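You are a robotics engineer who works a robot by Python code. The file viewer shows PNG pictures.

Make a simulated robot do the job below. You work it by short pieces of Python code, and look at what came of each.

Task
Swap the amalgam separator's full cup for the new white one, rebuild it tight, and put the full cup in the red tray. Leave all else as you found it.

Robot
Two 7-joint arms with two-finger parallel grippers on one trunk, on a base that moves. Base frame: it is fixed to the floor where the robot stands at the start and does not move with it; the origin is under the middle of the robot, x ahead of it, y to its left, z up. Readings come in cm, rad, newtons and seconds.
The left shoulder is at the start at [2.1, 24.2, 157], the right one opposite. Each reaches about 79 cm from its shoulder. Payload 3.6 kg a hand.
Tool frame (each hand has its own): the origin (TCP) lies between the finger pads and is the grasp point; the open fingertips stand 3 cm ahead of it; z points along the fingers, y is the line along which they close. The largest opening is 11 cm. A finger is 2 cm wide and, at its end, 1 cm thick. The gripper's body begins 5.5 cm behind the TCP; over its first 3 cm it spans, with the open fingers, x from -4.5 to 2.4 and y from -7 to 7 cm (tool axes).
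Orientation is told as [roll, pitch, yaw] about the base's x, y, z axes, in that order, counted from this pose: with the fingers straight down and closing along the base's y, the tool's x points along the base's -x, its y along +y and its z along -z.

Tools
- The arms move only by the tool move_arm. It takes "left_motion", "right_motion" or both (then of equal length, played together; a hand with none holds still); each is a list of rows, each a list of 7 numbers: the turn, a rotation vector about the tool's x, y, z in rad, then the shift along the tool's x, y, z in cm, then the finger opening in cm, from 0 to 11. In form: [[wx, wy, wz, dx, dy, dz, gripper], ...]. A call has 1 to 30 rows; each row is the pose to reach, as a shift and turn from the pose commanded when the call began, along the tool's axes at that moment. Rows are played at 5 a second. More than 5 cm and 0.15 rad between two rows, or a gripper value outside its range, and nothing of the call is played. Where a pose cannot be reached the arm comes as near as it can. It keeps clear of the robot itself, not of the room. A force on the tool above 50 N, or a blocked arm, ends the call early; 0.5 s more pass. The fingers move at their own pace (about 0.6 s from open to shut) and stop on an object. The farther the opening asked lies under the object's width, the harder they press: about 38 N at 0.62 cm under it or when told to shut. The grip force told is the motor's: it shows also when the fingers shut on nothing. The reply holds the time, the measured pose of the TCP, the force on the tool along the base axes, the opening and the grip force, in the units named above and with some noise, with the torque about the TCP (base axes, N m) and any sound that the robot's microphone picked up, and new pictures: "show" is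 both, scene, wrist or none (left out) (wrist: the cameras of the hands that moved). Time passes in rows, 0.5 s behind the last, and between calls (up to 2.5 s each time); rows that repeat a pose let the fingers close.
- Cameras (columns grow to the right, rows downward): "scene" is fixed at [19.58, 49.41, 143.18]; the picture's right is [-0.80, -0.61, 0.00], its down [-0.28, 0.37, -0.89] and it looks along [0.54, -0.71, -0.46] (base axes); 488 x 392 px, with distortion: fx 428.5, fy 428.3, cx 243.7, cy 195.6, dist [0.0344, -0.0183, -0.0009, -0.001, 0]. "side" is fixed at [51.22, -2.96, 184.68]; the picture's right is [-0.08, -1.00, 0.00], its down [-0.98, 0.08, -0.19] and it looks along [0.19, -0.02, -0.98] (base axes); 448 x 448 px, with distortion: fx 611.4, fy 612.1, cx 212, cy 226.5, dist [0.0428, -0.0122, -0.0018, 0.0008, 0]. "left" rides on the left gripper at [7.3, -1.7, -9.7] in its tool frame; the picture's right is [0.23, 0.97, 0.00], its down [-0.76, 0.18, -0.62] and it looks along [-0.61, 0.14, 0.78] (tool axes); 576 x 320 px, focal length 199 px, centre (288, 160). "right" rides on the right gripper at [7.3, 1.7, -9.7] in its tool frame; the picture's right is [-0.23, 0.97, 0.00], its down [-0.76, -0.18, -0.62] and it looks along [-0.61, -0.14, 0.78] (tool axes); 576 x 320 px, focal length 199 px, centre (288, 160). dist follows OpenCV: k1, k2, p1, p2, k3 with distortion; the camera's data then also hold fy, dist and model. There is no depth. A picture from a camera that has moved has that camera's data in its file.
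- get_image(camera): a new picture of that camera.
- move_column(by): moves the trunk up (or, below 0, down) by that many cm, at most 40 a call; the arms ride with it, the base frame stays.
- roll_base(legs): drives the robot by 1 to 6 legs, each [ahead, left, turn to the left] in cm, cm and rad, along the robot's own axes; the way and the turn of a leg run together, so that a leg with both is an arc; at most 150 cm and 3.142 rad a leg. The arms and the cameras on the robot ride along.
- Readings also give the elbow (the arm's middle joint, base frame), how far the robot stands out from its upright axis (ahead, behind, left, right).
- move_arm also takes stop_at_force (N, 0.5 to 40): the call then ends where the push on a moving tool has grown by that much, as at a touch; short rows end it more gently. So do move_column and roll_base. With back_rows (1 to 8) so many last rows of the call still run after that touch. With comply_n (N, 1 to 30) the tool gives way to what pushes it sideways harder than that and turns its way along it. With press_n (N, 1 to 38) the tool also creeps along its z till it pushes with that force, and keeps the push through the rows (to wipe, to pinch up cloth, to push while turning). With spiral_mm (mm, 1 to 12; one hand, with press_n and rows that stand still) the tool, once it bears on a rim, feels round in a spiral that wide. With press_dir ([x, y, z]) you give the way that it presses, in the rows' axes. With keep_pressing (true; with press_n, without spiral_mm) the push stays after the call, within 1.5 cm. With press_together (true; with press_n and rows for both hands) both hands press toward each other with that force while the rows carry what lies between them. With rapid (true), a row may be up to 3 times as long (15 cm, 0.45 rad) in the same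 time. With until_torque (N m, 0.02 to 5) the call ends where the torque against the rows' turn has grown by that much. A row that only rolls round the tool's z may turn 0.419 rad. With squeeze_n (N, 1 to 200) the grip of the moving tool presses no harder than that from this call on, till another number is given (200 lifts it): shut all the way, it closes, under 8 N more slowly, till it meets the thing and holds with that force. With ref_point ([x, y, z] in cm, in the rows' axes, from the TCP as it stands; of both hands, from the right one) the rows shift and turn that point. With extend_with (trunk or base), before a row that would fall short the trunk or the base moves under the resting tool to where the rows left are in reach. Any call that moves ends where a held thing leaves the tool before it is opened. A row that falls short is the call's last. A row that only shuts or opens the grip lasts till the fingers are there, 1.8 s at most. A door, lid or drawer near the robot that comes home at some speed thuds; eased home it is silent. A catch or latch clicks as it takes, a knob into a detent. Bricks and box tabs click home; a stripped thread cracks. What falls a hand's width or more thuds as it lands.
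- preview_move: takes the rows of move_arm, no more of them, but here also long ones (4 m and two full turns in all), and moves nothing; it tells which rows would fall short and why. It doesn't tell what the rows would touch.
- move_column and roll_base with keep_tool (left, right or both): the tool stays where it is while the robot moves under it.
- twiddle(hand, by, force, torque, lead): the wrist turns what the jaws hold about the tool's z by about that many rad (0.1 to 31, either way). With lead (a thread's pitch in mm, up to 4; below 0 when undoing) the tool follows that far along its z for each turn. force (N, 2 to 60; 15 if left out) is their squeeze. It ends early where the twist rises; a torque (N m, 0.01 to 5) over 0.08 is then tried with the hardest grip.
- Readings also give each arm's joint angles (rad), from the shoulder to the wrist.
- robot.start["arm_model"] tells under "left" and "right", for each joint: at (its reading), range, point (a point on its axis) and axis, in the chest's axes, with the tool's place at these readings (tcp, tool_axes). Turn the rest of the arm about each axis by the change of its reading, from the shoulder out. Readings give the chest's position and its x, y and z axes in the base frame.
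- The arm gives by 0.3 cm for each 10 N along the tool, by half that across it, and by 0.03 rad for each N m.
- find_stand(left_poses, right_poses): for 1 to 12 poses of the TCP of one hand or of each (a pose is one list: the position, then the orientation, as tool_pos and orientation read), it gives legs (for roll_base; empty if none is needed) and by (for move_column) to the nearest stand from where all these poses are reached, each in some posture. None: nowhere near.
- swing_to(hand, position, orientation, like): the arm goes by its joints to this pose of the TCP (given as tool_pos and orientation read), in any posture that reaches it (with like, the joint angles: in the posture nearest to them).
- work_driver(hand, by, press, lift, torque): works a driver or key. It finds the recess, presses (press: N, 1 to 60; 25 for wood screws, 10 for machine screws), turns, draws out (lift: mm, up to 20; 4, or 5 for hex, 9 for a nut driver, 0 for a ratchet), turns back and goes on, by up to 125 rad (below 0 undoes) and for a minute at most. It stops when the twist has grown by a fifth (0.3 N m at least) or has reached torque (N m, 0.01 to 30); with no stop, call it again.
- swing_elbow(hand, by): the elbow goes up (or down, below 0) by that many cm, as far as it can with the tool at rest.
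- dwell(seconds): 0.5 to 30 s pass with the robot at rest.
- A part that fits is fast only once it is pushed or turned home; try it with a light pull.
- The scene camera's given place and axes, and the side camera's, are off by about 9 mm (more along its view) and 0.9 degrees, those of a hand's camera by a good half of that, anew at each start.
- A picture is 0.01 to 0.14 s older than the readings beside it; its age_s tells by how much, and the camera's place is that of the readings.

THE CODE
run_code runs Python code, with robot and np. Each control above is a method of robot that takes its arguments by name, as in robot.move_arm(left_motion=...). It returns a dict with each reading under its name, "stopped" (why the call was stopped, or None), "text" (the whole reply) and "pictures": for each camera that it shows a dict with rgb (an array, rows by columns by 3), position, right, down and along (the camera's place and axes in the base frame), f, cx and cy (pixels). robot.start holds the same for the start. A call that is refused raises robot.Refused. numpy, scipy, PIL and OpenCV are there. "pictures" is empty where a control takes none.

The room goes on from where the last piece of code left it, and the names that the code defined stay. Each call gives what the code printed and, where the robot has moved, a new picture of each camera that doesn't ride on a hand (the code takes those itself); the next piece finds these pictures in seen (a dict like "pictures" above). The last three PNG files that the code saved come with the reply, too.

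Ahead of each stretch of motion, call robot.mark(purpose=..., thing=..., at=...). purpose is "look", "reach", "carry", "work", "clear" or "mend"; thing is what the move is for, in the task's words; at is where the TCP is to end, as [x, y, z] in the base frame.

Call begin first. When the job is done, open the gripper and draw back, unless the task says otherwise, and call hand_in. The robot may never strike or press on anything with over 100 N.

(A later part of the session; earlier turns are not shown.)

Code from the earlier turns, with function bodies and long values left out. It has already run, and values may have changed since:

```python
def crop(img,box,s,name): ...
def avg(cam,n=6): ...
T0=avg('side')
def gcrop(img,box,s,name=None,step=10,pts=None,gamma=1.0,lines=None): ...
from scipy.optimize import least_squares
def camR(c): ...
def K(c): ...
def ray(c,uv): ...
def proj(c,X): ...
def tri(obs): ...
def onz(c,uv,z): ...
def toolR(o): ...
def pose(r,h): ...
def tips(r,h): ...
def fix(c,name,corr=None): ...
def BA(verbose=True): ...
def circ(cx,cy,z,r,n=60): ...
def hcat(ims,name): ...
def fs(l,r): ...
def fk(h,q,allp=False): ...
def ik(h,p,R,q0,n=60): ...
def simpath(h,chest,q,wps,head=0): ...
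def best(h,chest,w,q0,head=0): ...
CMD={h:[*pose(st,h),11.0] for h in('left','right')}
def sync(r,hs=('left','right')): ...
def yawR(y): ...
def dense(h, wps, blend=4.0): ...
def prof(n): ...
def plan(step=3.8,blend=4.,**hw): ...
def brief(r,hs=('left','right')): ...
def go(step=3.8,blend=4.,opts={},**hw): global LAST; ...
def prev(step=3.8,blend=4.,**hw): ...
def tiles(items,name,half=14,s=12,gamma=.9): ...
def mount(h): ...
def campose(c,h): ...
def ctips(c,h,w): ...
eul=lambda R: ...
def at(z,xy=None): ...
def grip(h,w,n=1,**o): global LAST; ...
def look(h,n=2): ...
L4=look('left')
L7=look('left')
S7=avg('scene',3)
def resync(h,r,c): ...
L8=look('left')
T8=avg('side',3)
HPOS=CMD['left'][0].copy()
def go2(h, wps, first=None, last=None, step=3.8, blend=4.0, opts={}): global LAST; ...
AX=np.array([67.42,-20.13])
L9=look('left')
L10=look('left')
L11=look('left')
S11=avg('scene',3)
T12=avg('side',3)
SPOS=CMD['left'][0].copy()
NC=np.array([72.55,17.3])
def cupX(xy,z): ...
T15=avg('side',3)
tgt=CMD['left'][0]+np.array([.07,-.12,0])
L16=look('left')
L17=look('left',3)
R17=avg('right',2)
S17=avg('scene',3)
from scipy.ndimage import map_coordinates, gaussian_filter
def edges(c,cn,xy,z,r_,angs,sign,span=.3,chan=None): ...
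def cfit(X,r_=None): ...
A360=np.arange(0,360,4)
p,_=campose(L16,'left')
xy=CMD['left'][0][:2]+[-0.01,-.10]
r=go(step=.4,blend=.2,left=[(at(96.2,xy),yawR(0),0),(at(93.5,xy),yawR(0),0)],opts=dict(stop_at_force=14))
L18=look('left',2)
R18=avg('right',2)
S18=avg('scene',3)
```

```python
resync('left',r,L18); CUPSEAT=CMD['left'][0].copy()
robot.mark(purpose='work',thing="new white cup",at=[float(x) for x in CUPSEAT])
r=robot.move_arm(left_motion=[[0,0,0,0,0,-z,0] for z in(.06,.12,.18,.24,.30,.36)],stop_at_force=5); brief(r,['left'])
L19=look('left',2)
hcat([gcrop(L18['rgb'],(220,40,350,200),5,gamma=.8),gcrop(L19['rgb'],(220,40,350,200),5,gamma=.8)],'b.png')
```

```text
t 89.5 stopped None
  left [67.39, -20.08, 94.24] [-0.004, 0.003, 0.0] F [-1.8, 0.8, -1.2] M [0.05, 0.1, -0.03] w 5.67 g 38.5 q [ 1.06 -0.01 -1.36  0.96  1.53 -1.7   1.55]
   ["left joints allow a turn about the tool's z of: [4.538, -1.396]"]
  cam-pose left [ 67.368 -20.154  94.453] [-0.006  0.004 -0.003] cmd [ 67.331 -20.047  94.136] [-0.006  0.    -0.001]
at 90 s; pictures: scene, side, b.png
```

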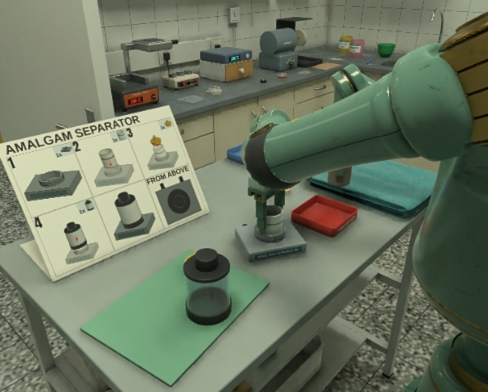

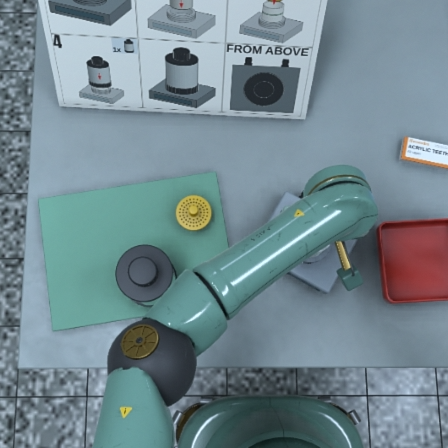

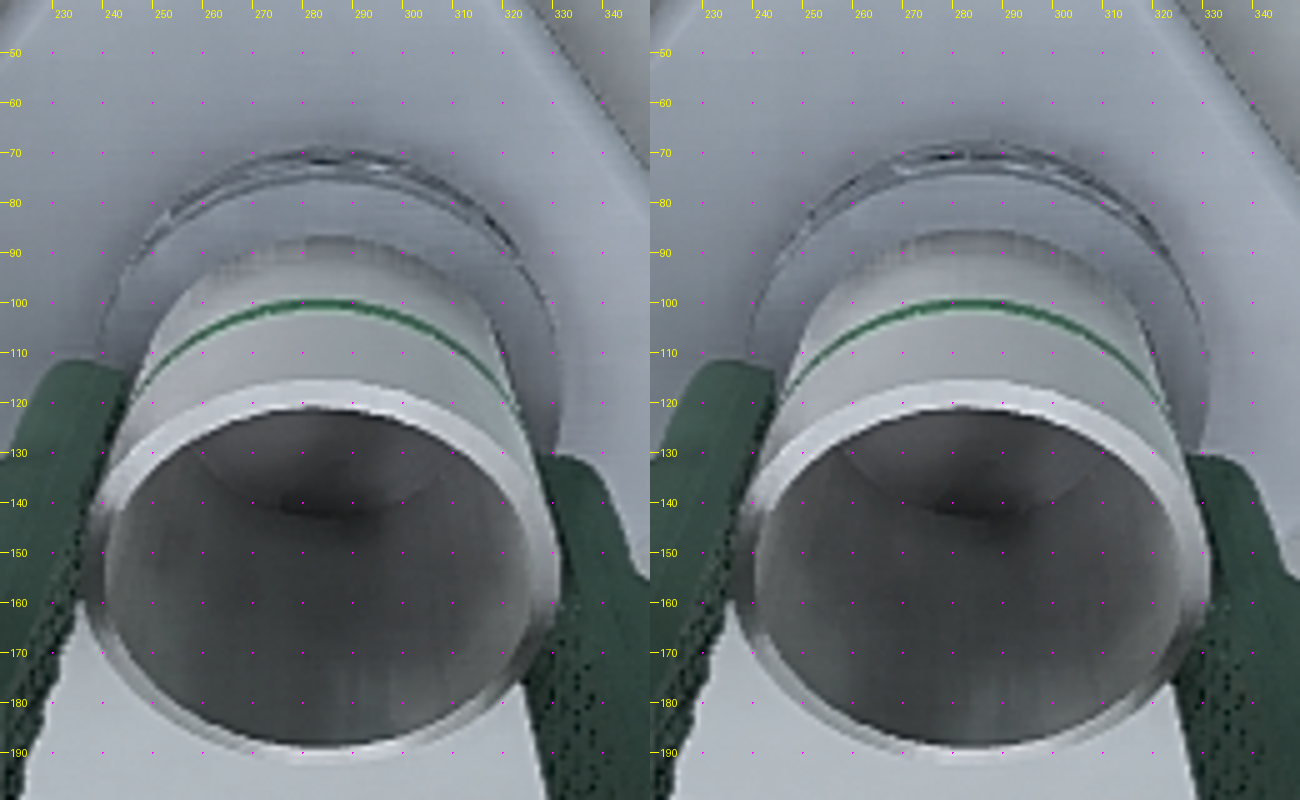

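```python
def reldepth(c):
    # socket edge row in the hand picture
    g=gaussian_filter(c['rgb'].astype(float).mean(2),.6)[:,279:290].mean(1); v=np.arange(64,92,.05); s=map_coordinates(g,[v],order=3); d=np.gradient(s)
    m=(v>72)&(v<80); return round(float(v[m][np.argmax(d[m])]),2)
print(reldepth(L18),reldepth(L19))
CMD['left'][0]=CUPSEAT+[0,0,.36]
xy=CUPSEAT[:2]+[-.02,0.0]
r=go(step=1.5,left=[(at(97.2,xy),yawR(0),0)])
r=go(step=.45,left=[(at(92.8,xy),yawR(0),0)],opts=dict(stop_at_force=28))
L20=look('left',2);S20=avg('scene',3);print(reldepth(L20))
hcat([gcrop(L18['rgb'],(220,40,350,200),5,gamma=.8),gcrop(L20['rgb'],(220,40,350,200),5,gamma=.8)],'b.png')
hcat([gcrop(x['rgb'],(250,195,290,250),12,gamma=.8,step=5) for x in(S11,S18,S20)],'a.png')
```

```text
72.55 74.5
t 90.3 stopped None
  left [67.38, -20.08, 97.15] [-0.002, -0.004, 0.001] F [-1.1, -0.6, -1.8] M [-0.01, -0.02, -0.01] w 5.67 g 38.5 q [ 1.1   0.02 -1.35  1.04  1.58 -1.78  1.63]
   ["left joints allow a turn about the tool's z of: [4.538, -1.396]"]
t 93.3 stopped stopped in row 12 (left hand): the force on the tool changed by as much as was asked; the commanded pose now lies on the row's line, as far along as the tool got
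  left [67.31, -20.0, 94.16] [-0.004, 0.0, -0.004] F [-0.8, 2.0, 3.6] M [0.02, 0.04, 0.0] w 5.67 g 37.4 q [ 1.06 -0.02 -1.35  0.95  1.51 -1.7   1.54]
   ["left joints allow a turn about the tool's z of: [4.538, -1.396]", "stopped in row 12 (left hand): the force on the tool changed by as much as was asked; the commanded pose now lies on the row's line, as far along as the tool got"]
  cam-pose left [ 67.318 -20.222  94.189] [-0.002 -0.    -0.004] cmd [ 67.31 -20.    94.16] [-0.004  0.    -0.004]
76.2
at 93 s; pictures: scene, side, b.png, a.png
```

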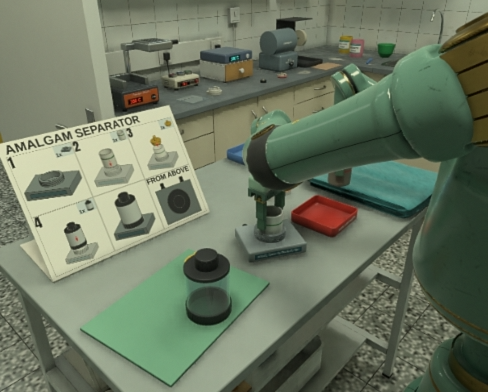

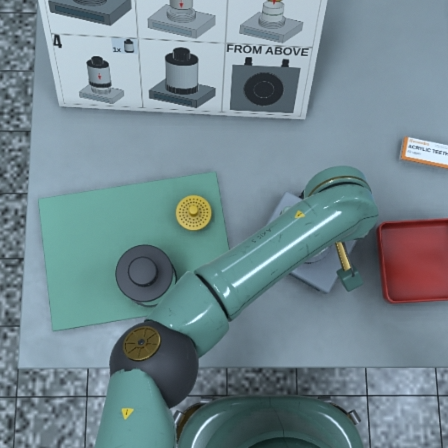

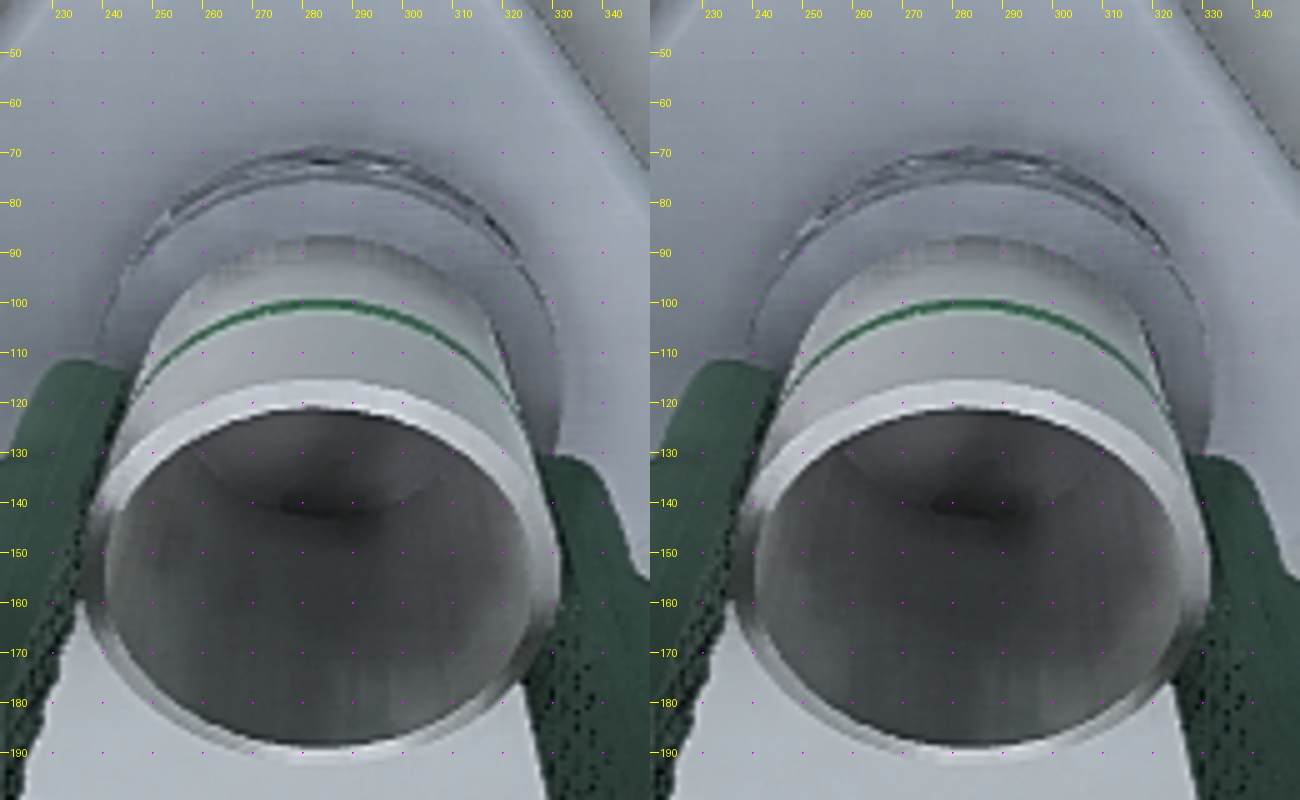

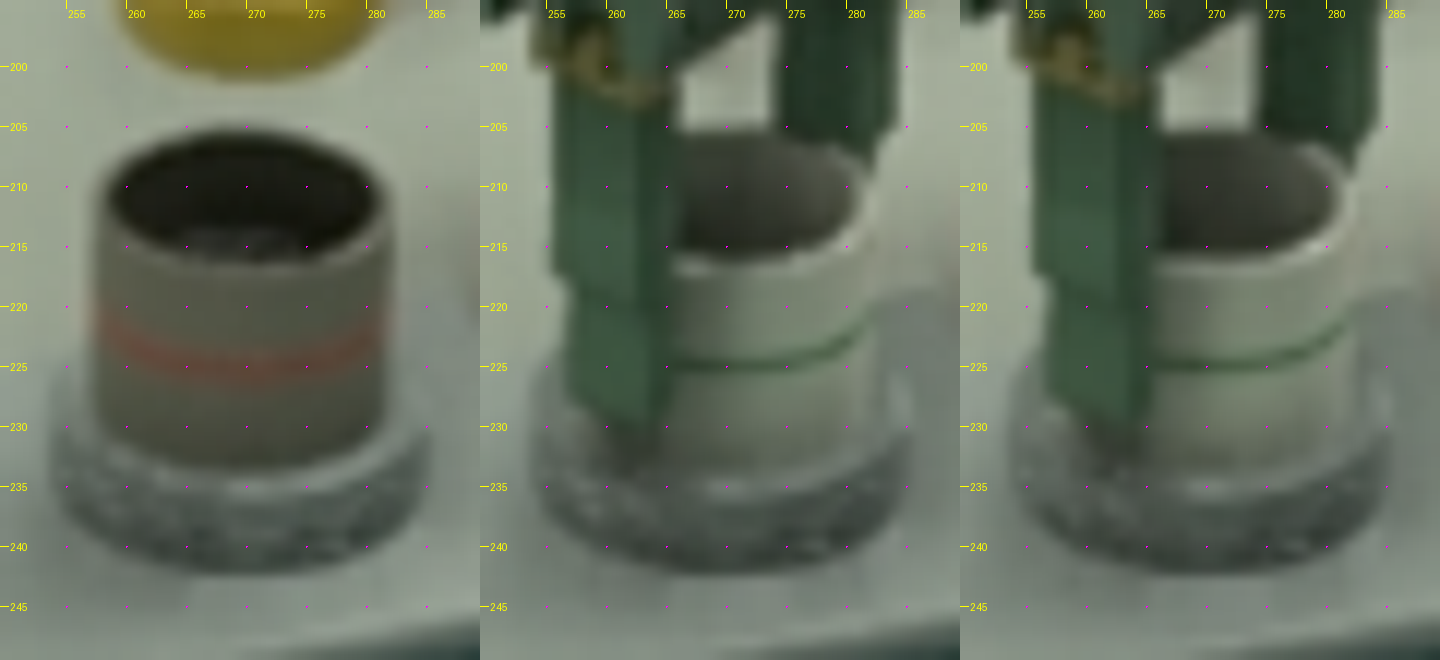

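```python
resync('left',r,L20)
robot.mark(purpose='clear',thing="new white cup",at=[float(x) for x in CUPSEAT])
r=grip('left',7.6)
robot.mark(purpose='reach',thing="amalgam separator's strainer",at=[float(x) for x in SPOS])
sp=SPOS[:2]+[-.1,.05]
r=go(blend=3,left=[(at(101,CUPSEAT[:2]),yawR(0),7.6),(at(99,sp),yawR(0),3.8),(at(90.8,sp),yawR(0),3.5)])
L21=look('left',2);T21=avg('side',3);S21=avg('scene',3)
Y=np.array([1,0,-1.])
p,_=campose(L21,'left'); f=cfit(edges(L21,'left',SPOS,87.3,2.9,np.arange(120,270,3),-1,span=.5,chan=Y),2.915); print(f,f[0][:2]-p[:2])
p,_=campose(L9,'left'); f=cfit(edges(L9,'left',AX,94.2,2.9,np.arange(120,270,3),-1,span=.5,chan=Y),2.915); print(f,f[0][:2]-p[:2])
print('T new',cfit(edges(T21,'side',AX,93.93,2.55,A360,1)))
hcat([gcrop(L9['rgb'],(220,60,350,180),5,gamma=.8),gcrop(L21['rgb'],(220,60,350,180),5,gamma=.8)],'b.png')
hcat([gcrop(x['rgb'],(275,205,345,275),9,gamma=.9) for x in(T12,T21)],'a.png')
```

```text
t 94.7 stopped None
  left [67.4, -20.26, 94.05] [-0.005, 0.003, -0.003] F [0.1, -1.6, 0.3] M [-0.03, -0.01, -0.03] w 7.6 g 0.1 q [ 1.06 -0.02 -1.35  0.94  1.52 -1.7   1.53]
   ['left_mean force: [-0.29, 0.67, 0.6]', 'right_mean force: [0.22, 0.24, -2.17]', "left joints allow a turn about the tool's z of: [4.538, -1.396]"]
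t 97.6 stopped None
  left [73.32, -2.23, 90.75] [0.007, 0.0, 0.005] F [-0.7, -0.5, 1.2] M [-0.07, 0.0, -0.04] w 3.5 g 0.4 q [ 0.99  0.3  -1.22  0.93  1.48 -1.59  1.15]
   ["left joints allow a turn about the tool's z of: [4.014, -1.745]"]
  cam-pose left [73.294 -2.228 90.79 ] [ 0.006 -0.001  0.004] cmd [73.53  -2.281 90.8  ] [0. 0. 0.]
(array([73.633, -2.305,  2.906]), 0.015, 49) [ 0.339 -0.076]
(array([ 67.396, -20.087,   2.912]), 0.009, 50) [ 0.02  -0.045]
T new (array([ 67.541, -20.285,   2.575]), 0.008, 90)
at 98 s; pictures: scene, side, b.png, a.png
```

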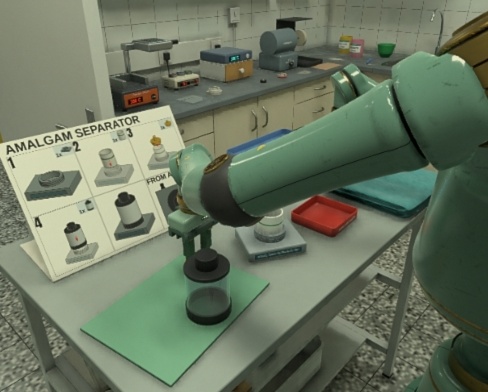

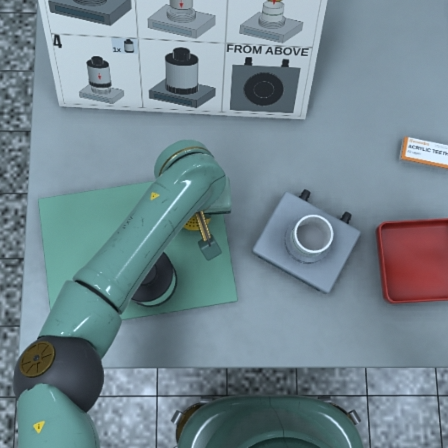

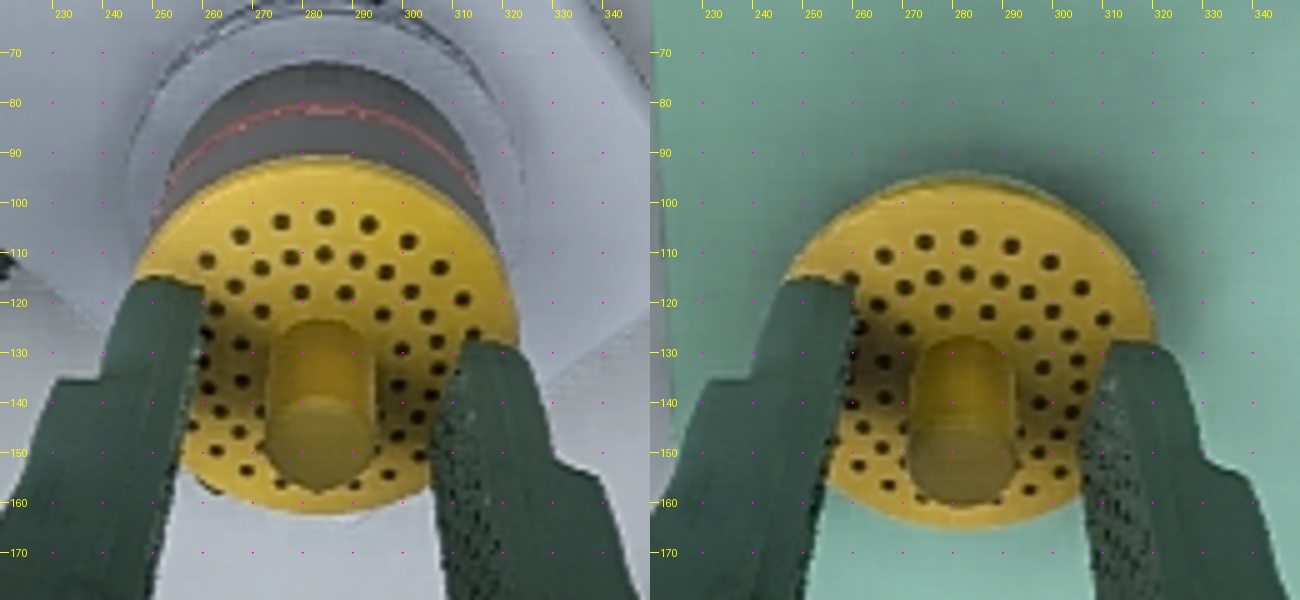

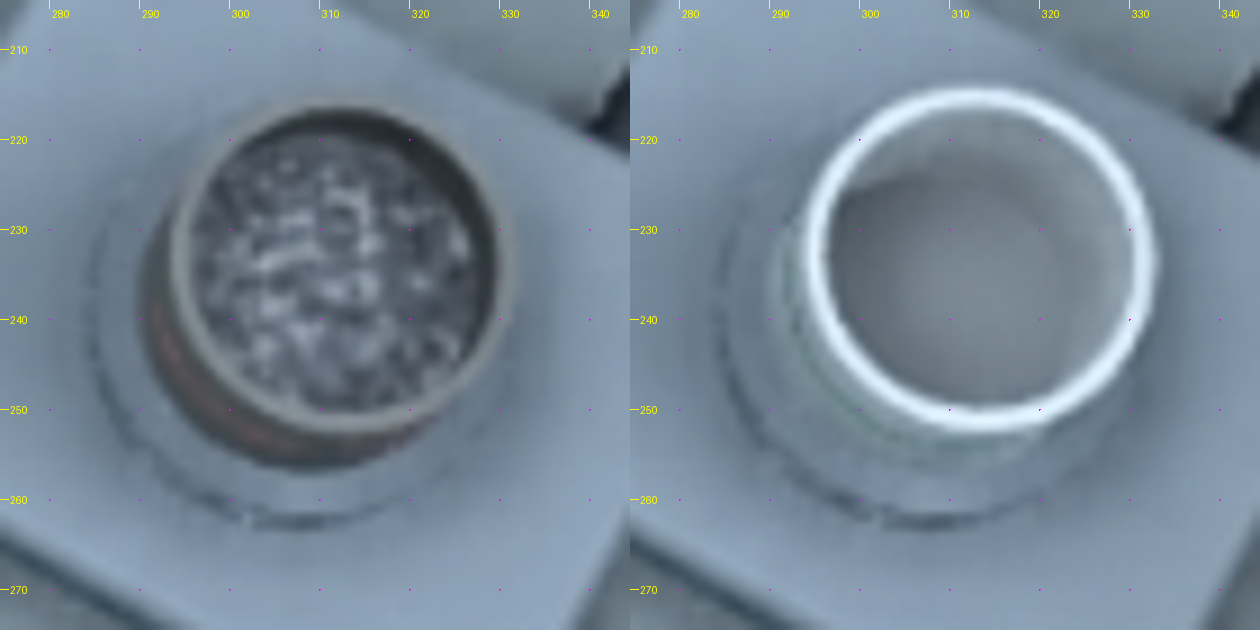

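```python
resync('left',r,L21)
tgt=CMD['left'][0]+np.array([.28,-.06,0.02])
r=go2('left',[(tgt,yawR(0),2.6)],last=0.0)
robot.mark(purpose='carry',thing="amalgam separator's strainer",at=[67.45,-20.13,97.65])
AS=np.array([67.43,-20.13])
r=go(step=3.4,blend=3,left=[([73,-4,101],yawR(0),0),(at(104,AS),yawR(0),0),(at(100.1,AS),yawR(0),0)])
L22=look('left',3);R22=avg('right',2);S22=avg('scene',3)
p,_=campose(L22,'left'); f=cfit(edges(L22,'left',p,p[2]-3.43,2.9,np.arange(90,300,3),-1,span=.5,chan=Y)); print('disc',f)
for sg in(1,-1): print('cup outer',sg,cfit(edges(L22,'left',AS,93.93,2.9,np.arange(145,245,2),sg),2.9))
print('socket',cfit(edges(L22,'left',AS,89.4,2.9,np.arange(145,245,2),1),2.9))
hcat([gcrop(L10['rgb'],(220,40,350,200),5,gamma=.8),gcrop(L22['rgb'],(220,40,350,200),5,gamma=1.2,pts=proj(fix(L22,'left'),cupX(f[0][:2],93.93)))],'a.png')
hcat([gcrop(R22['rgb'],(420,110,560,210),5,gamma=.8,step=0),gcrop(S22['rgb'],(235,180,310,265),7,gamma=.8,step=0)],'b.png')
```

```text
t 98.2 stopped None
  left [73.61, -2.3, 90.7] [-0.002, -0.005, 0.005] F [0.6, 0.0, 1.0] M [0.01, -0.01, 0.0] w 1.36 g 37.7 q [ 1.    0.3  -1.22  0.92  1.48 -1.58  1.14]
   ["left joints allow a turn about the tool's z of: [4.014, -1.92]"]
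t 100.8 stopped None
  left [67.54, -20.16, 100.08] [-0.001, 0.0, -0.004] F [0.0, 0.6, 0.0] M [-0.01, -0.01, 0.01] w 1.36 g 37.9 q [ 1.13  0.04 -1.31  1.1   1.64 -1.88  1.69]
   ["left joints allow a turn about the tool's z of: [4.538, -1.222]"]
  cam-pose left [ 67.463 -20.107 100.004] [-0.002  0.    -0.003] cmd [ 67.43 -20.13 100.1 ] [0. 0. 0.]
disc (array([ 67.661, -20.118,   2.895]), 0.015, 70)
cup outer 1 (array([ 67.673, -20.096,   3.146]), 0.01, 28)
cup outer -1 (array([ 67.359, -20.102,   3.167]), 0.031, 45)
socket (array([ 67.305, -20.189,   2.271]), 0.04, 38)
at 101 s; pictures: scene, side, a.png, b.png
```

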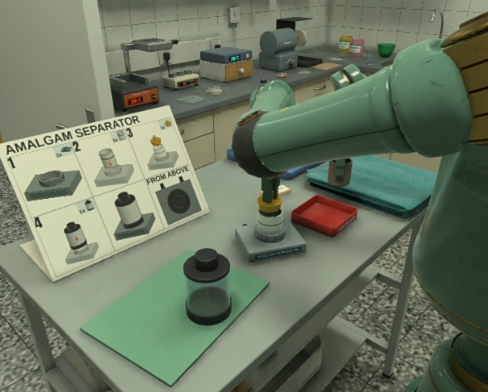

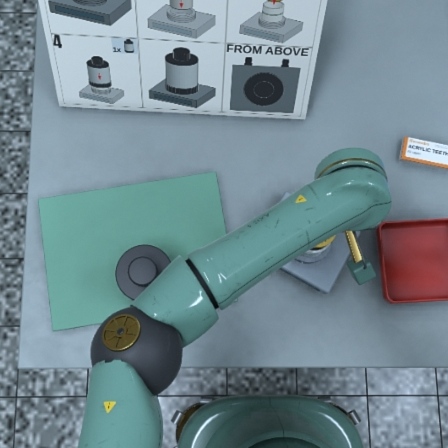

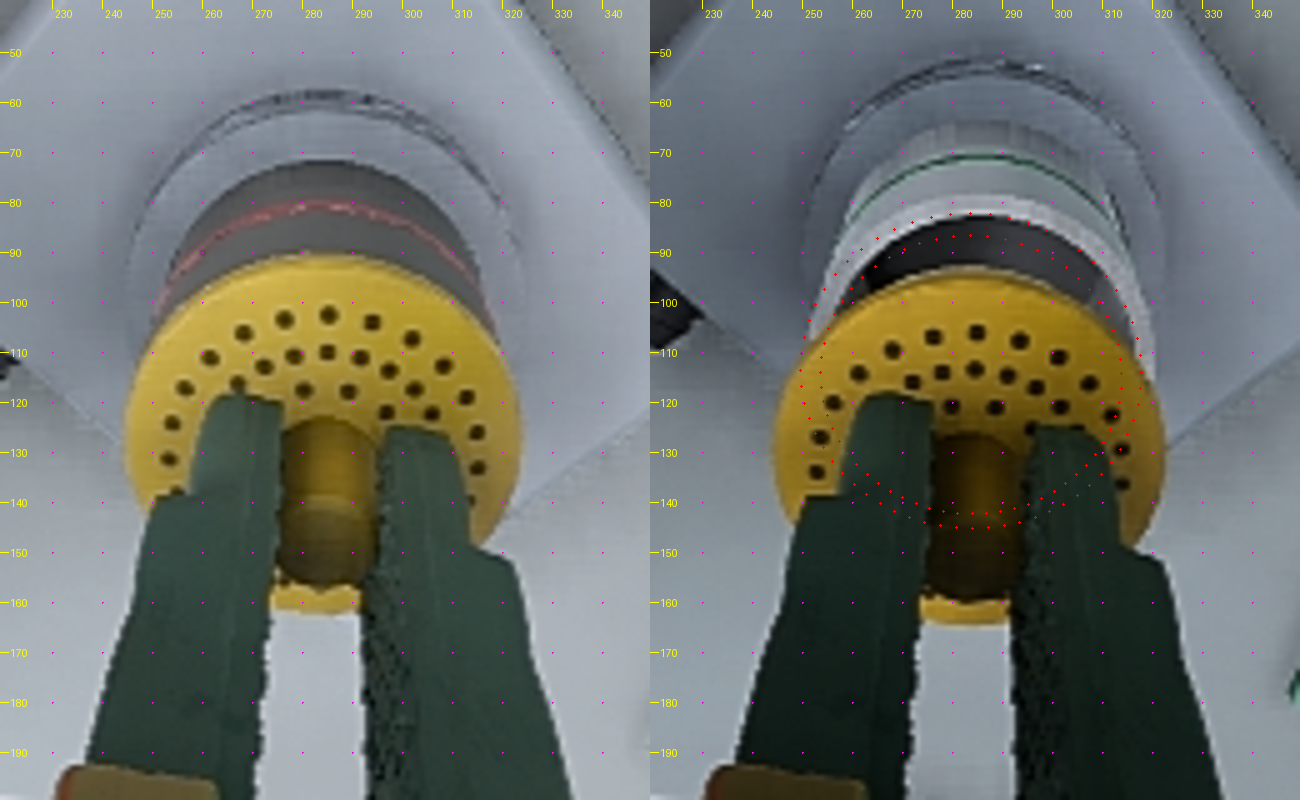

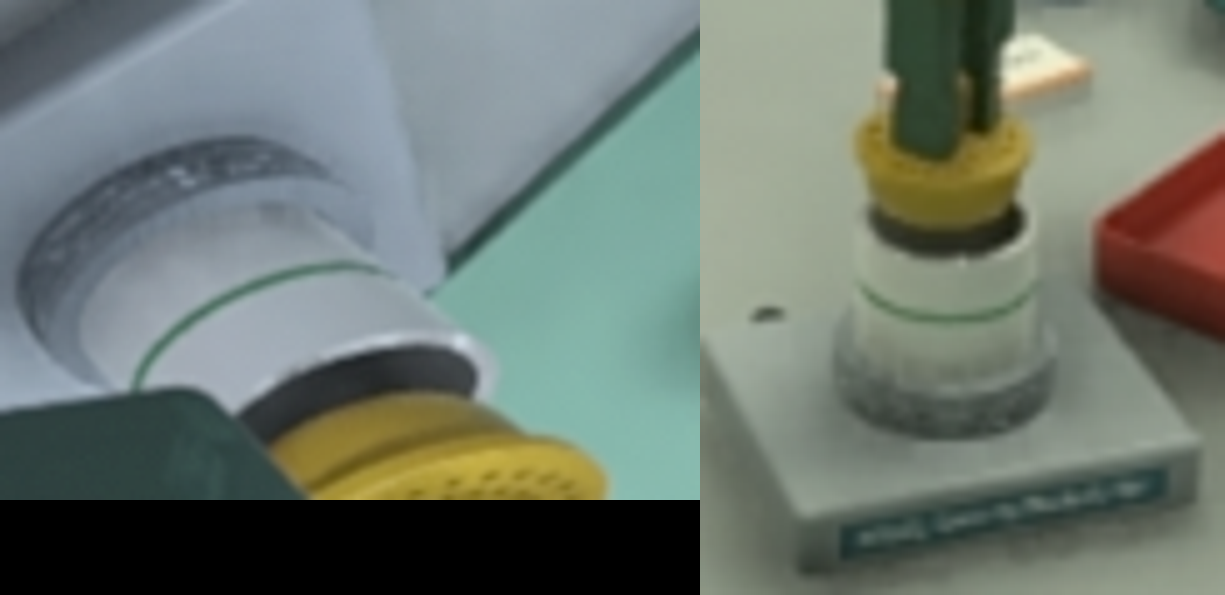

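```python
g=cfit(edges(L22,'left',AS,93.93,2.6,np.arange(150,240,2),1),2.61);print('rim',g,'offset',g[0][:2]-f[0][:2])
# tilt/height of the strainer in the hand: stem top and disc against the first grip
for c in(L10,L22):
    p,_=campose(c,'left')
    for dz in(3.3,3.43,3.55): ff=cfit(edges(c,'left',p,p[2]-dz,2.9,np.r_[np.arange(90,300,3),np.arange(-8,22,2)],-1,span=.5,chan=Y)); print(dz,ff[0][:2]-p[:2],ff[0][2],ff[1])
# scene: lateral offset
print(cfit(edges(S22,'scene',AS,96.55,2.9,np.r_[np.arange(-150,40,5)],-1,span=.7,chan=Y)))
print(cfit(edges(S11,'scene',AS,99.5,2.9,np.r_[np.arange(-150,40,5)],-1,span=.7,chan=Y)))
hcat([gcrop(x['rgb'],(250,180,290,240),14,gamma=.8,step=5) for x in(S11,S22)],'a.png')
```

```text
rim (array([ 67.388, -19.992,   2.561]), 0.007, 45) offset [-0.273  0.126]
3.3 [-0.055  0.003] 2.9173263278005286 0.025
3.43 [0.015 0.018] 2.9468360802522784 0.023
3.55 [0.086 0.032] 2.971902434913033 0.018
3.3 [ 0.186 -0.012] 2.905970981608814 0.029
3.43 [0.259 0.003] 2.934437582877201 0.029
3.55 [0.327 0.015] 2.9629935367542046 0.03
(array([ 68.072, -20.694,   2.88 ]), 0.038, 22)
(array([ 67.79 , -20.514,   2.811]), 0.038, 28)
at 101 s; pictures: a.png
```

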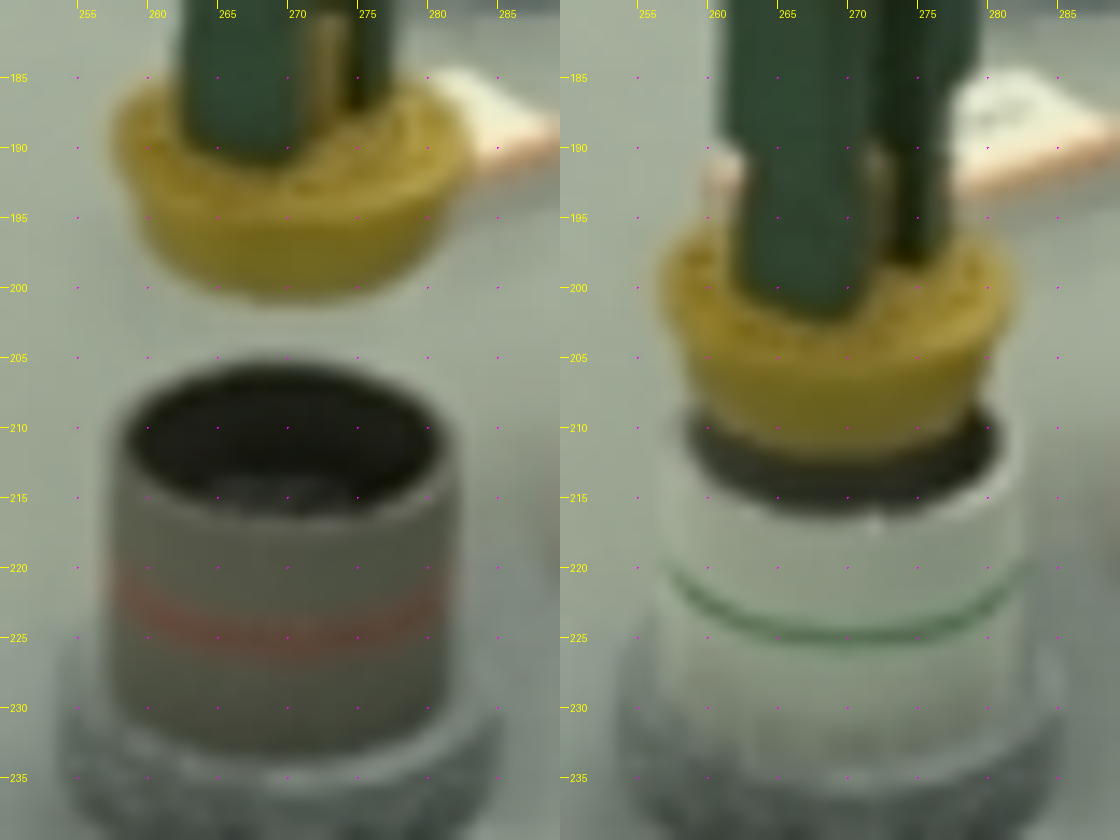

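```python
xy=CMD['left'][0][:2]+[-.26,.08]
r=go(step=.4,blend=.1,left=[(at(99.8,xy),yawR(0),0),(at(96.8,xy),yawR(0),0)],opts=dict(stop_at_force=15))
L23=look('left',2);R23=avg('right',2);S23=avg('scene',3)
hcat([gcrop(L10['rgb'],(220,40,350,200),5,gamma=.8),gcrop(L23['rgb'],(220,40,350,200),5,gamma=1)],'a.png')
hcat([gcrop(R23['rgb'],(420,110,560,210),5,gamma=.8,step=0),gcrop(S7['rgb'],(250,190,290,245),9,gamma=.8,step=5),gcrop(S23['rgb'],(250,190,290,245),9,gamma=.8,step=5)],'b.png')
```

```text
t 103.7 stopped stopped in row 11 (left hand): the force on the tool changed by as much as was asked; the commanded pose now lies on the row's line, as far along as the tool got
  left [67.33, -20.2, 97.7] [0.0, 0.0, -0.005] F [0.1, 0.0, 2.0] M [-0.01, 0.07, 0.0] w 1.36 g 38.0 q [ 1.09  0.02 -1.32  1.06  1.58 -1.82  1.64]
   ["left joints allow a turn about the tool's z of: [4.538, -1.396]", "stopped in row 11 (left hand): the force on the tool changed by as much as was asked; the commanded pose now lies on the row's line, as far along as the tool got"]
  cam-pose left [ 67.286 -20.04   97.615] [ 0.001 -0.001 -0.006] cmd [ 67.33 -20.2   97.7 ] [ 0.     0.    -0.005]
at 104 s; pictures: scene, side, a.png, b.png
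```

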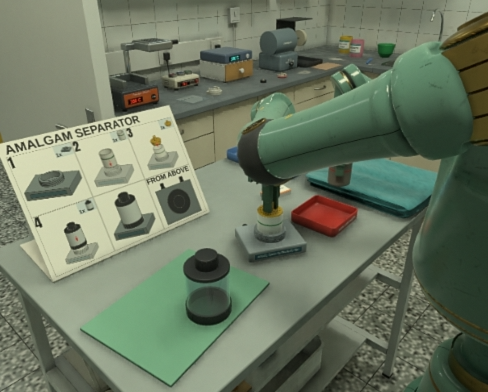

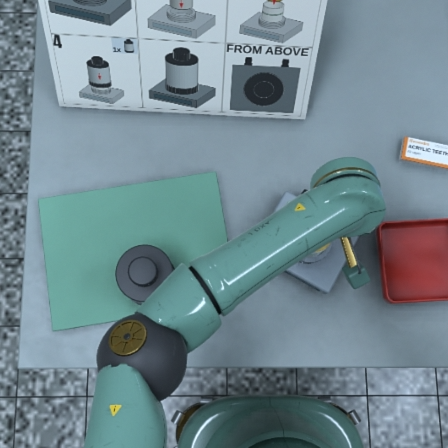

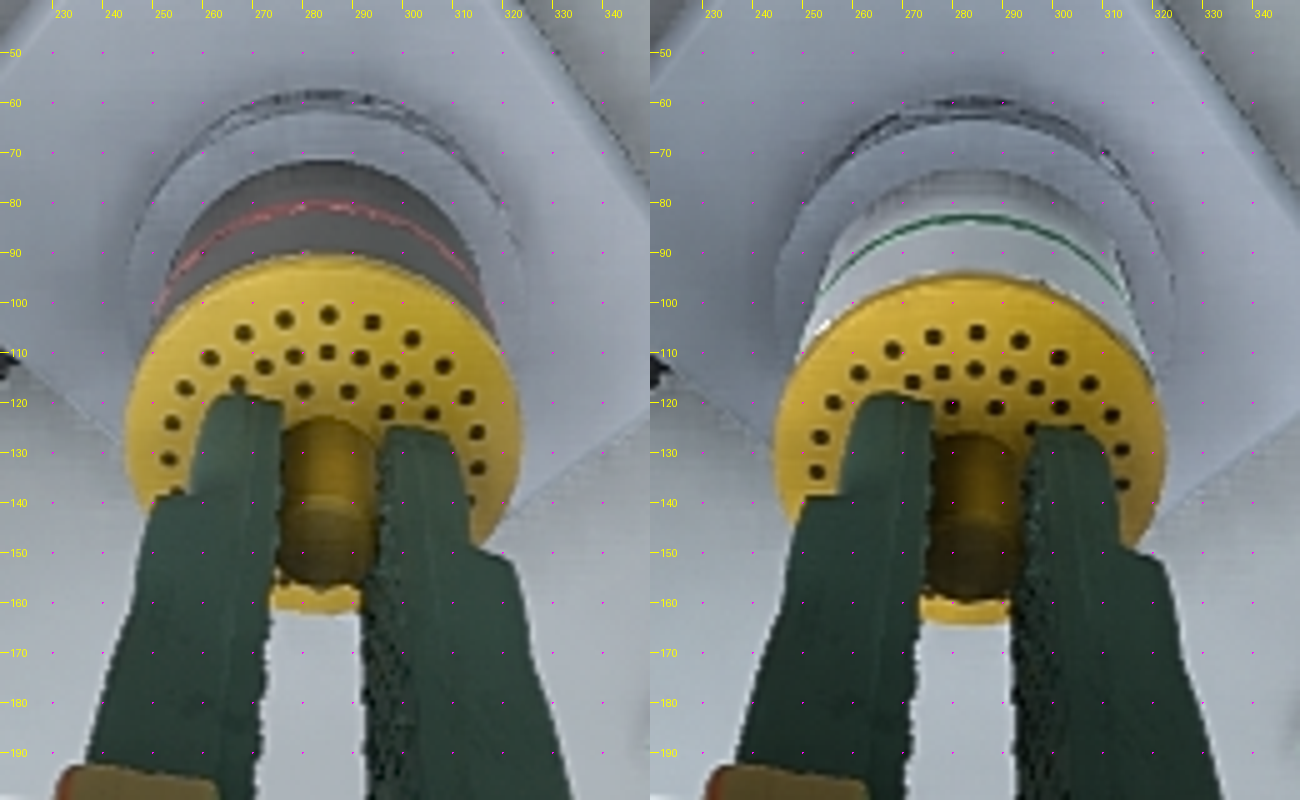

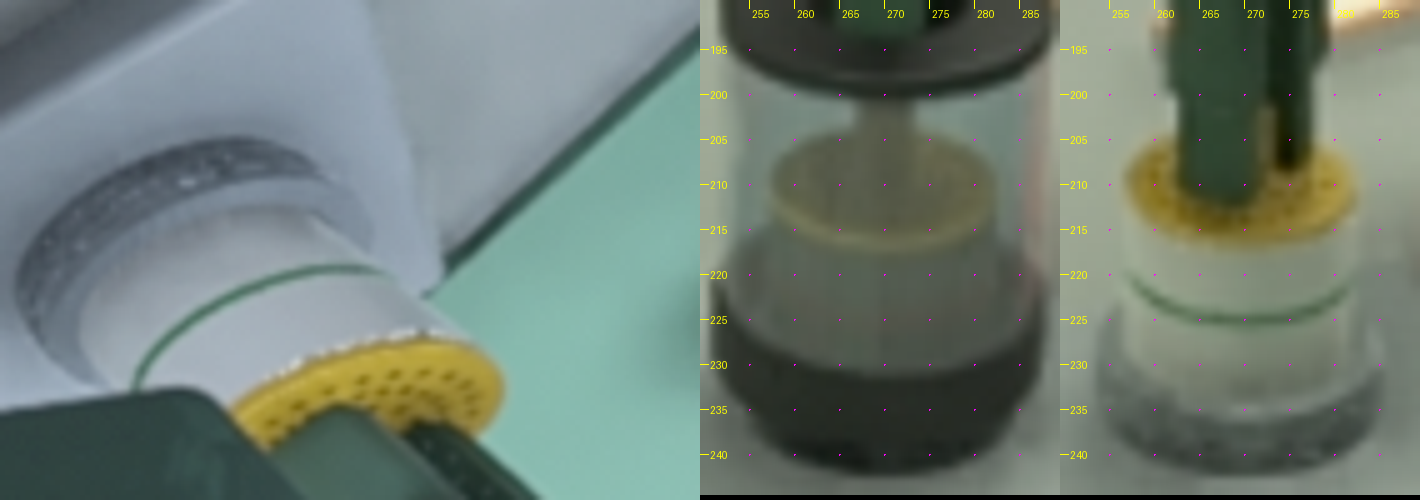

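```python
resync('left',r,L23); p0=CMD['left'][0].copy()
robot.mark(purpose='clear',thing="amalgam separator's strainer",at=[float(x) for x in p0])
r=grip('left',3.5)
print(HPOS)
hp=np.array([63.42,5.42])
robot.mark(purpose='reach',thing="amalgam separator's cover",at=[63.42,5.42,99.4])
r=go(step=3.5,blend=3,left=[(at(104,p0[:2]),yawR(0),5),(at(105.5,hp),yawR(.55),6.5),(at(99.4,hp),yawR(.55),6)])
L24=look('left',2);T24=avg('side',3);R24=avg('right',2)
hcat([gcrop(L8['rgb'],(210,40,360,190),4.5,gamma=.7),gcrop(L24['rgb'],(210,40,360,190),4.5,gamma=.7)],'b.png')
hcat([gcrop(x['rgb'],(275,205,345,275),9,gamma=.9) for x in(T8,T24)],'a.png')
gcrop(R24['rgb'],(400,110,576,230),6,'c.png',gamma=.8,step=0)
def housing(c):
    p,R=campose(c,'left'); y=np.degrees(eul(R)[2])
    f=cfit(edges(c,'left',p,p[2]-3.6,4.16,y+np.r_[np.arange(85,125,3),np.arange(260,290,3),np.arange(-35,-15,3),np.arange(35,60,3)],1,span=.5),4.16)
    return R.T@(np.r_[f[0][:2],p[2]-3.6]-p),f[1:]
for c in(L4,L7,L8,L24): print(housing(c))
```

```text
t 104.2 stopped None
  left [67.32, -19.96, 97.65] [-0.001, -0.001, 0.004] F [0.9, -0.2, 0.2] M [-0.02, -0.01, 0.0] w 3.55 g 0.0 q [ 1.09  0.02 -1.32  1.06  1.58 -1.82  1.65]
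   ['left_mean force: [-0.14, -0.17, 1.49]', 'right_mean force: [-0.34, 0.03, -1.96]', "left joints allow a turn about the tool's z of: [4.538, -1.396]"]
[63.334  5.348 99.386]
t 107.4 stopped None
  left [63.14, 5.46, 99.19] [0.003, 0.001, 0.561] F [0.2, -0.2, 0.2] M [0.02, -0.01, -0.02] w 5.96 g 0.0 q [ 0.96  0.82 -1.25  1.77  1.68 -1.8   2.09]
   ["left joints allow a turn about the tool's z of: [5.061, -0.873]"]
  cam-pose left [63.145  5.511 99.143] [0.001 0.001 0.558] cmd [63.42  5.42 99.4 ] [0.   0.   0.55]
(array([-0.01 ,  0.014,  3.6  ]), (0.018, 39))
(array([-0.063,  0.025,  3.6  ]), (0.01, 37))
(array([-0.045,  0.014,  3.6  ]), (0.017, 39))
(array([-0.396, -0.005,  3.599]), (0.061, 36))
at 107 s; pictures: scene, side, b.png, a.png, c.png
```

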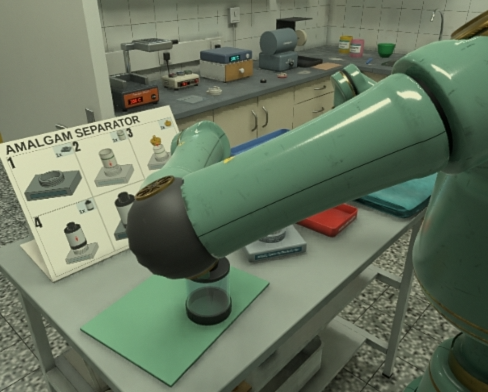

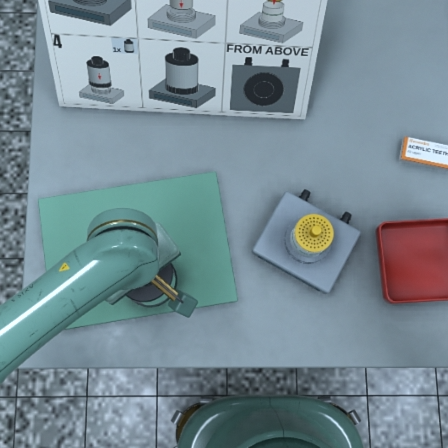

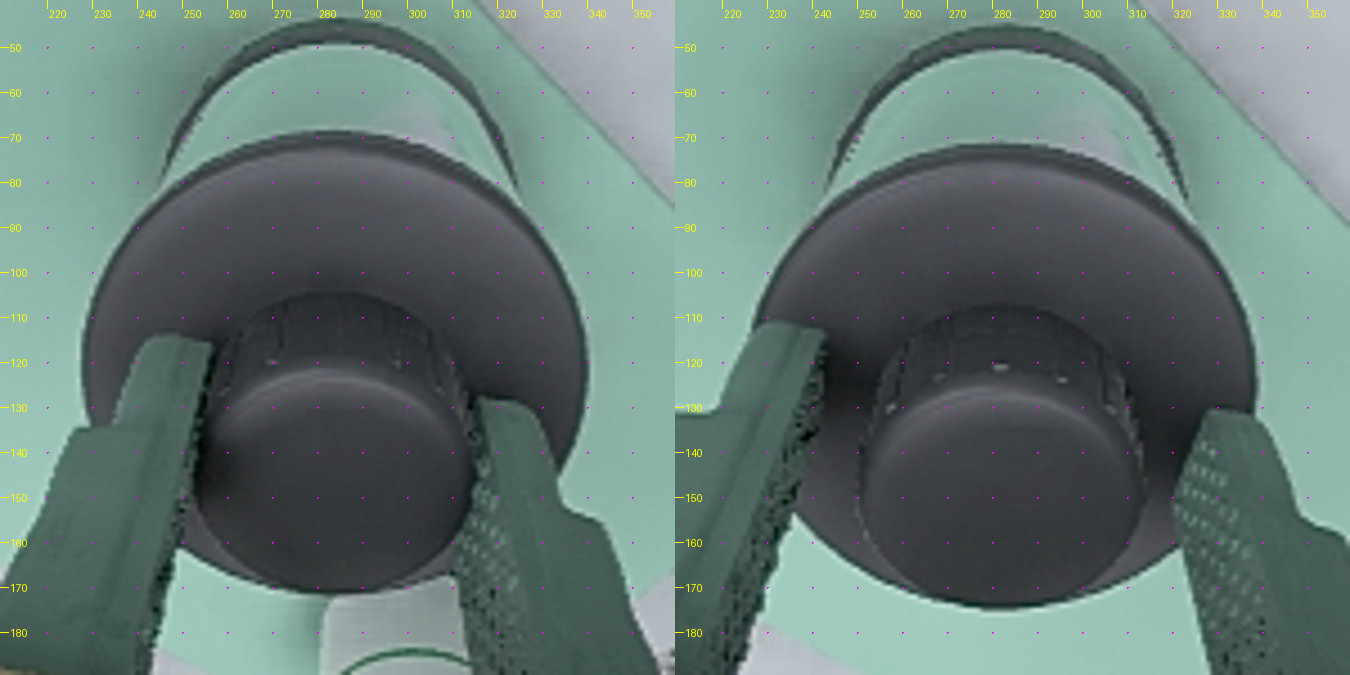

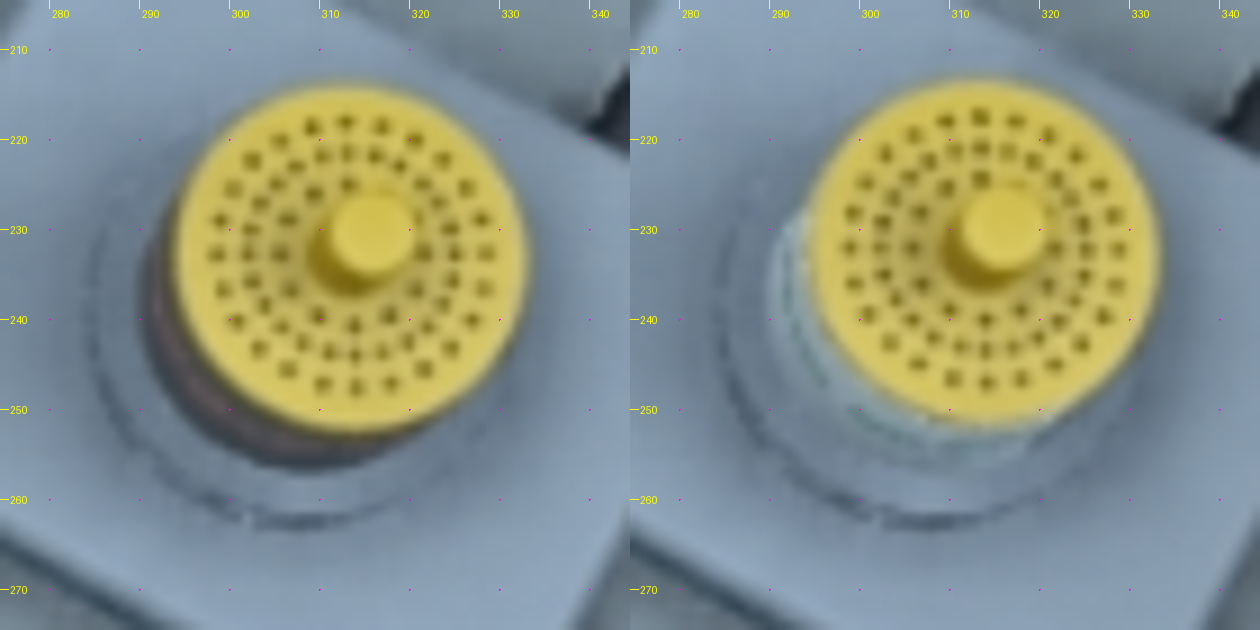

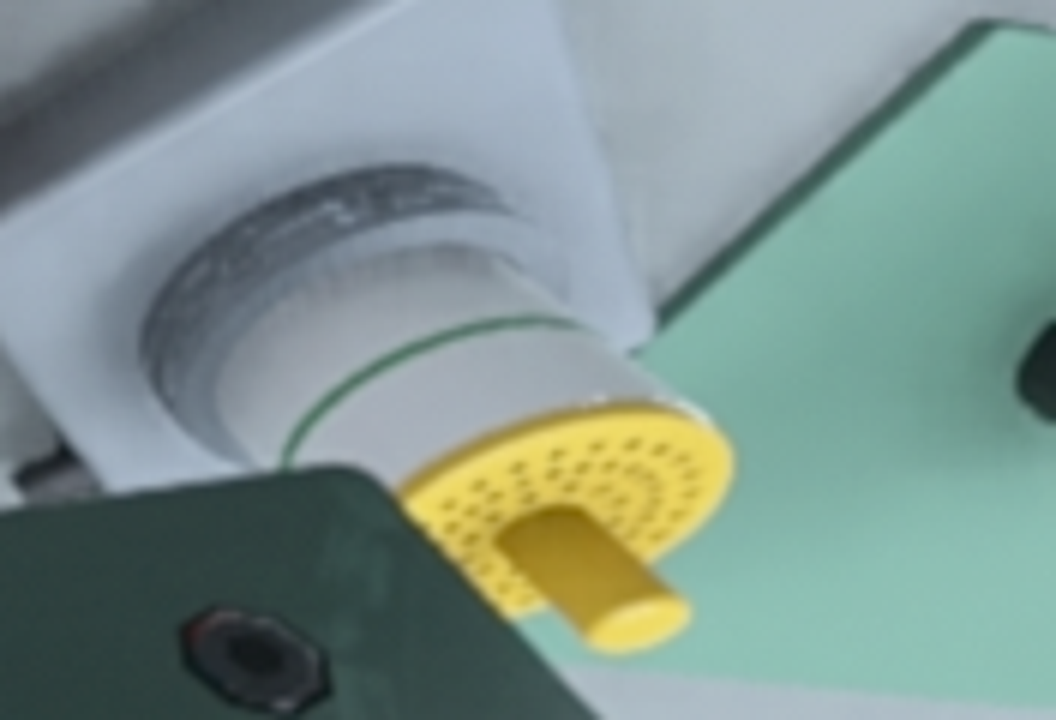

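```python
resync('left',r,L24)
tgt=CMD['left'][0]+np.array([.2,-.08,.17])
r=go2('left',[(tgt,yawR(.55),5.2)],last=0.0)
L25=look('left',2); print(housing(L25))
robot.mark(purpose='carry',thing="amalgam separator's cover",at=[67.43,-20.08,102.4])
AH=np.array([67.43,-20.08])
w=[(at(105,hp),yawR(.55),0),([65.8,-9,114],yawR(.6),0),(at(115.5,AH),yawR(.7),0),(at(111.6,AH),yawR(.7),0)]
r=go(step=3.3,blend=3,left=w)
L26=look('left',2);S26=avg('scene',3);R26=avg('right',2); print(housing(L26))
gcrop(L26['rgb'],(180,0,400,190),4.5,'a.png',gamma=.7)
hcat([gcrop(R26['rgb'],(400,110,576,230),4,gamma=.8,step=0),gcrop(S26['rgb'],(235,130,310,265),6,gamma=.8,step=0)],'b.png')
```

```text
t 108.4 stopped None
  left [63.42, 5.37, 99.33] [-0.005, 0.002, 0.548] F [0.0, 0.6, 0.9] M [0.02, 0.0, 0.0] w 4.07 g 37.7 q [ 0.97  0.82 -1.24  1.76  1.69 -1.8   2.08]
   ["left joints allow a turn about the tool's z of: [5.061, -0.873]"]
  cam-pose left [63.435  5.469 99.211] [-0.004  0.002  0.546] cmd [63.342  5.406 99.336] [0.   0.   0.55]
(array([-0.095,  0.012,  3.6  ]), (0.034, 39))
t 111.7 stopped None
  left [67.51, -20.17, 111.7] [-0.007, 0.001, 0.699] F [-0.2, -0.2, -1.3] M [-0.04, -0.01, -0.02] w 4.07 g 38.1 q [ 1.41  0.1  -1.4   1.27  2.   -2.02  2.59]
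   ["left joints allow a turn about the tool's z of: [5.76, -1.047]"]
  cam-pose left [ 67.498 -20.021 111.736] [-0.007 -0.001  0.698] cmd [ 67.43 -20.08 111.6 ] [0.  0.  0.7]
(array([-0.101,  0.007,  3.6  ]), (0.04, 39))
at 112 s; pictures: scene, side, a.png, b.png
```

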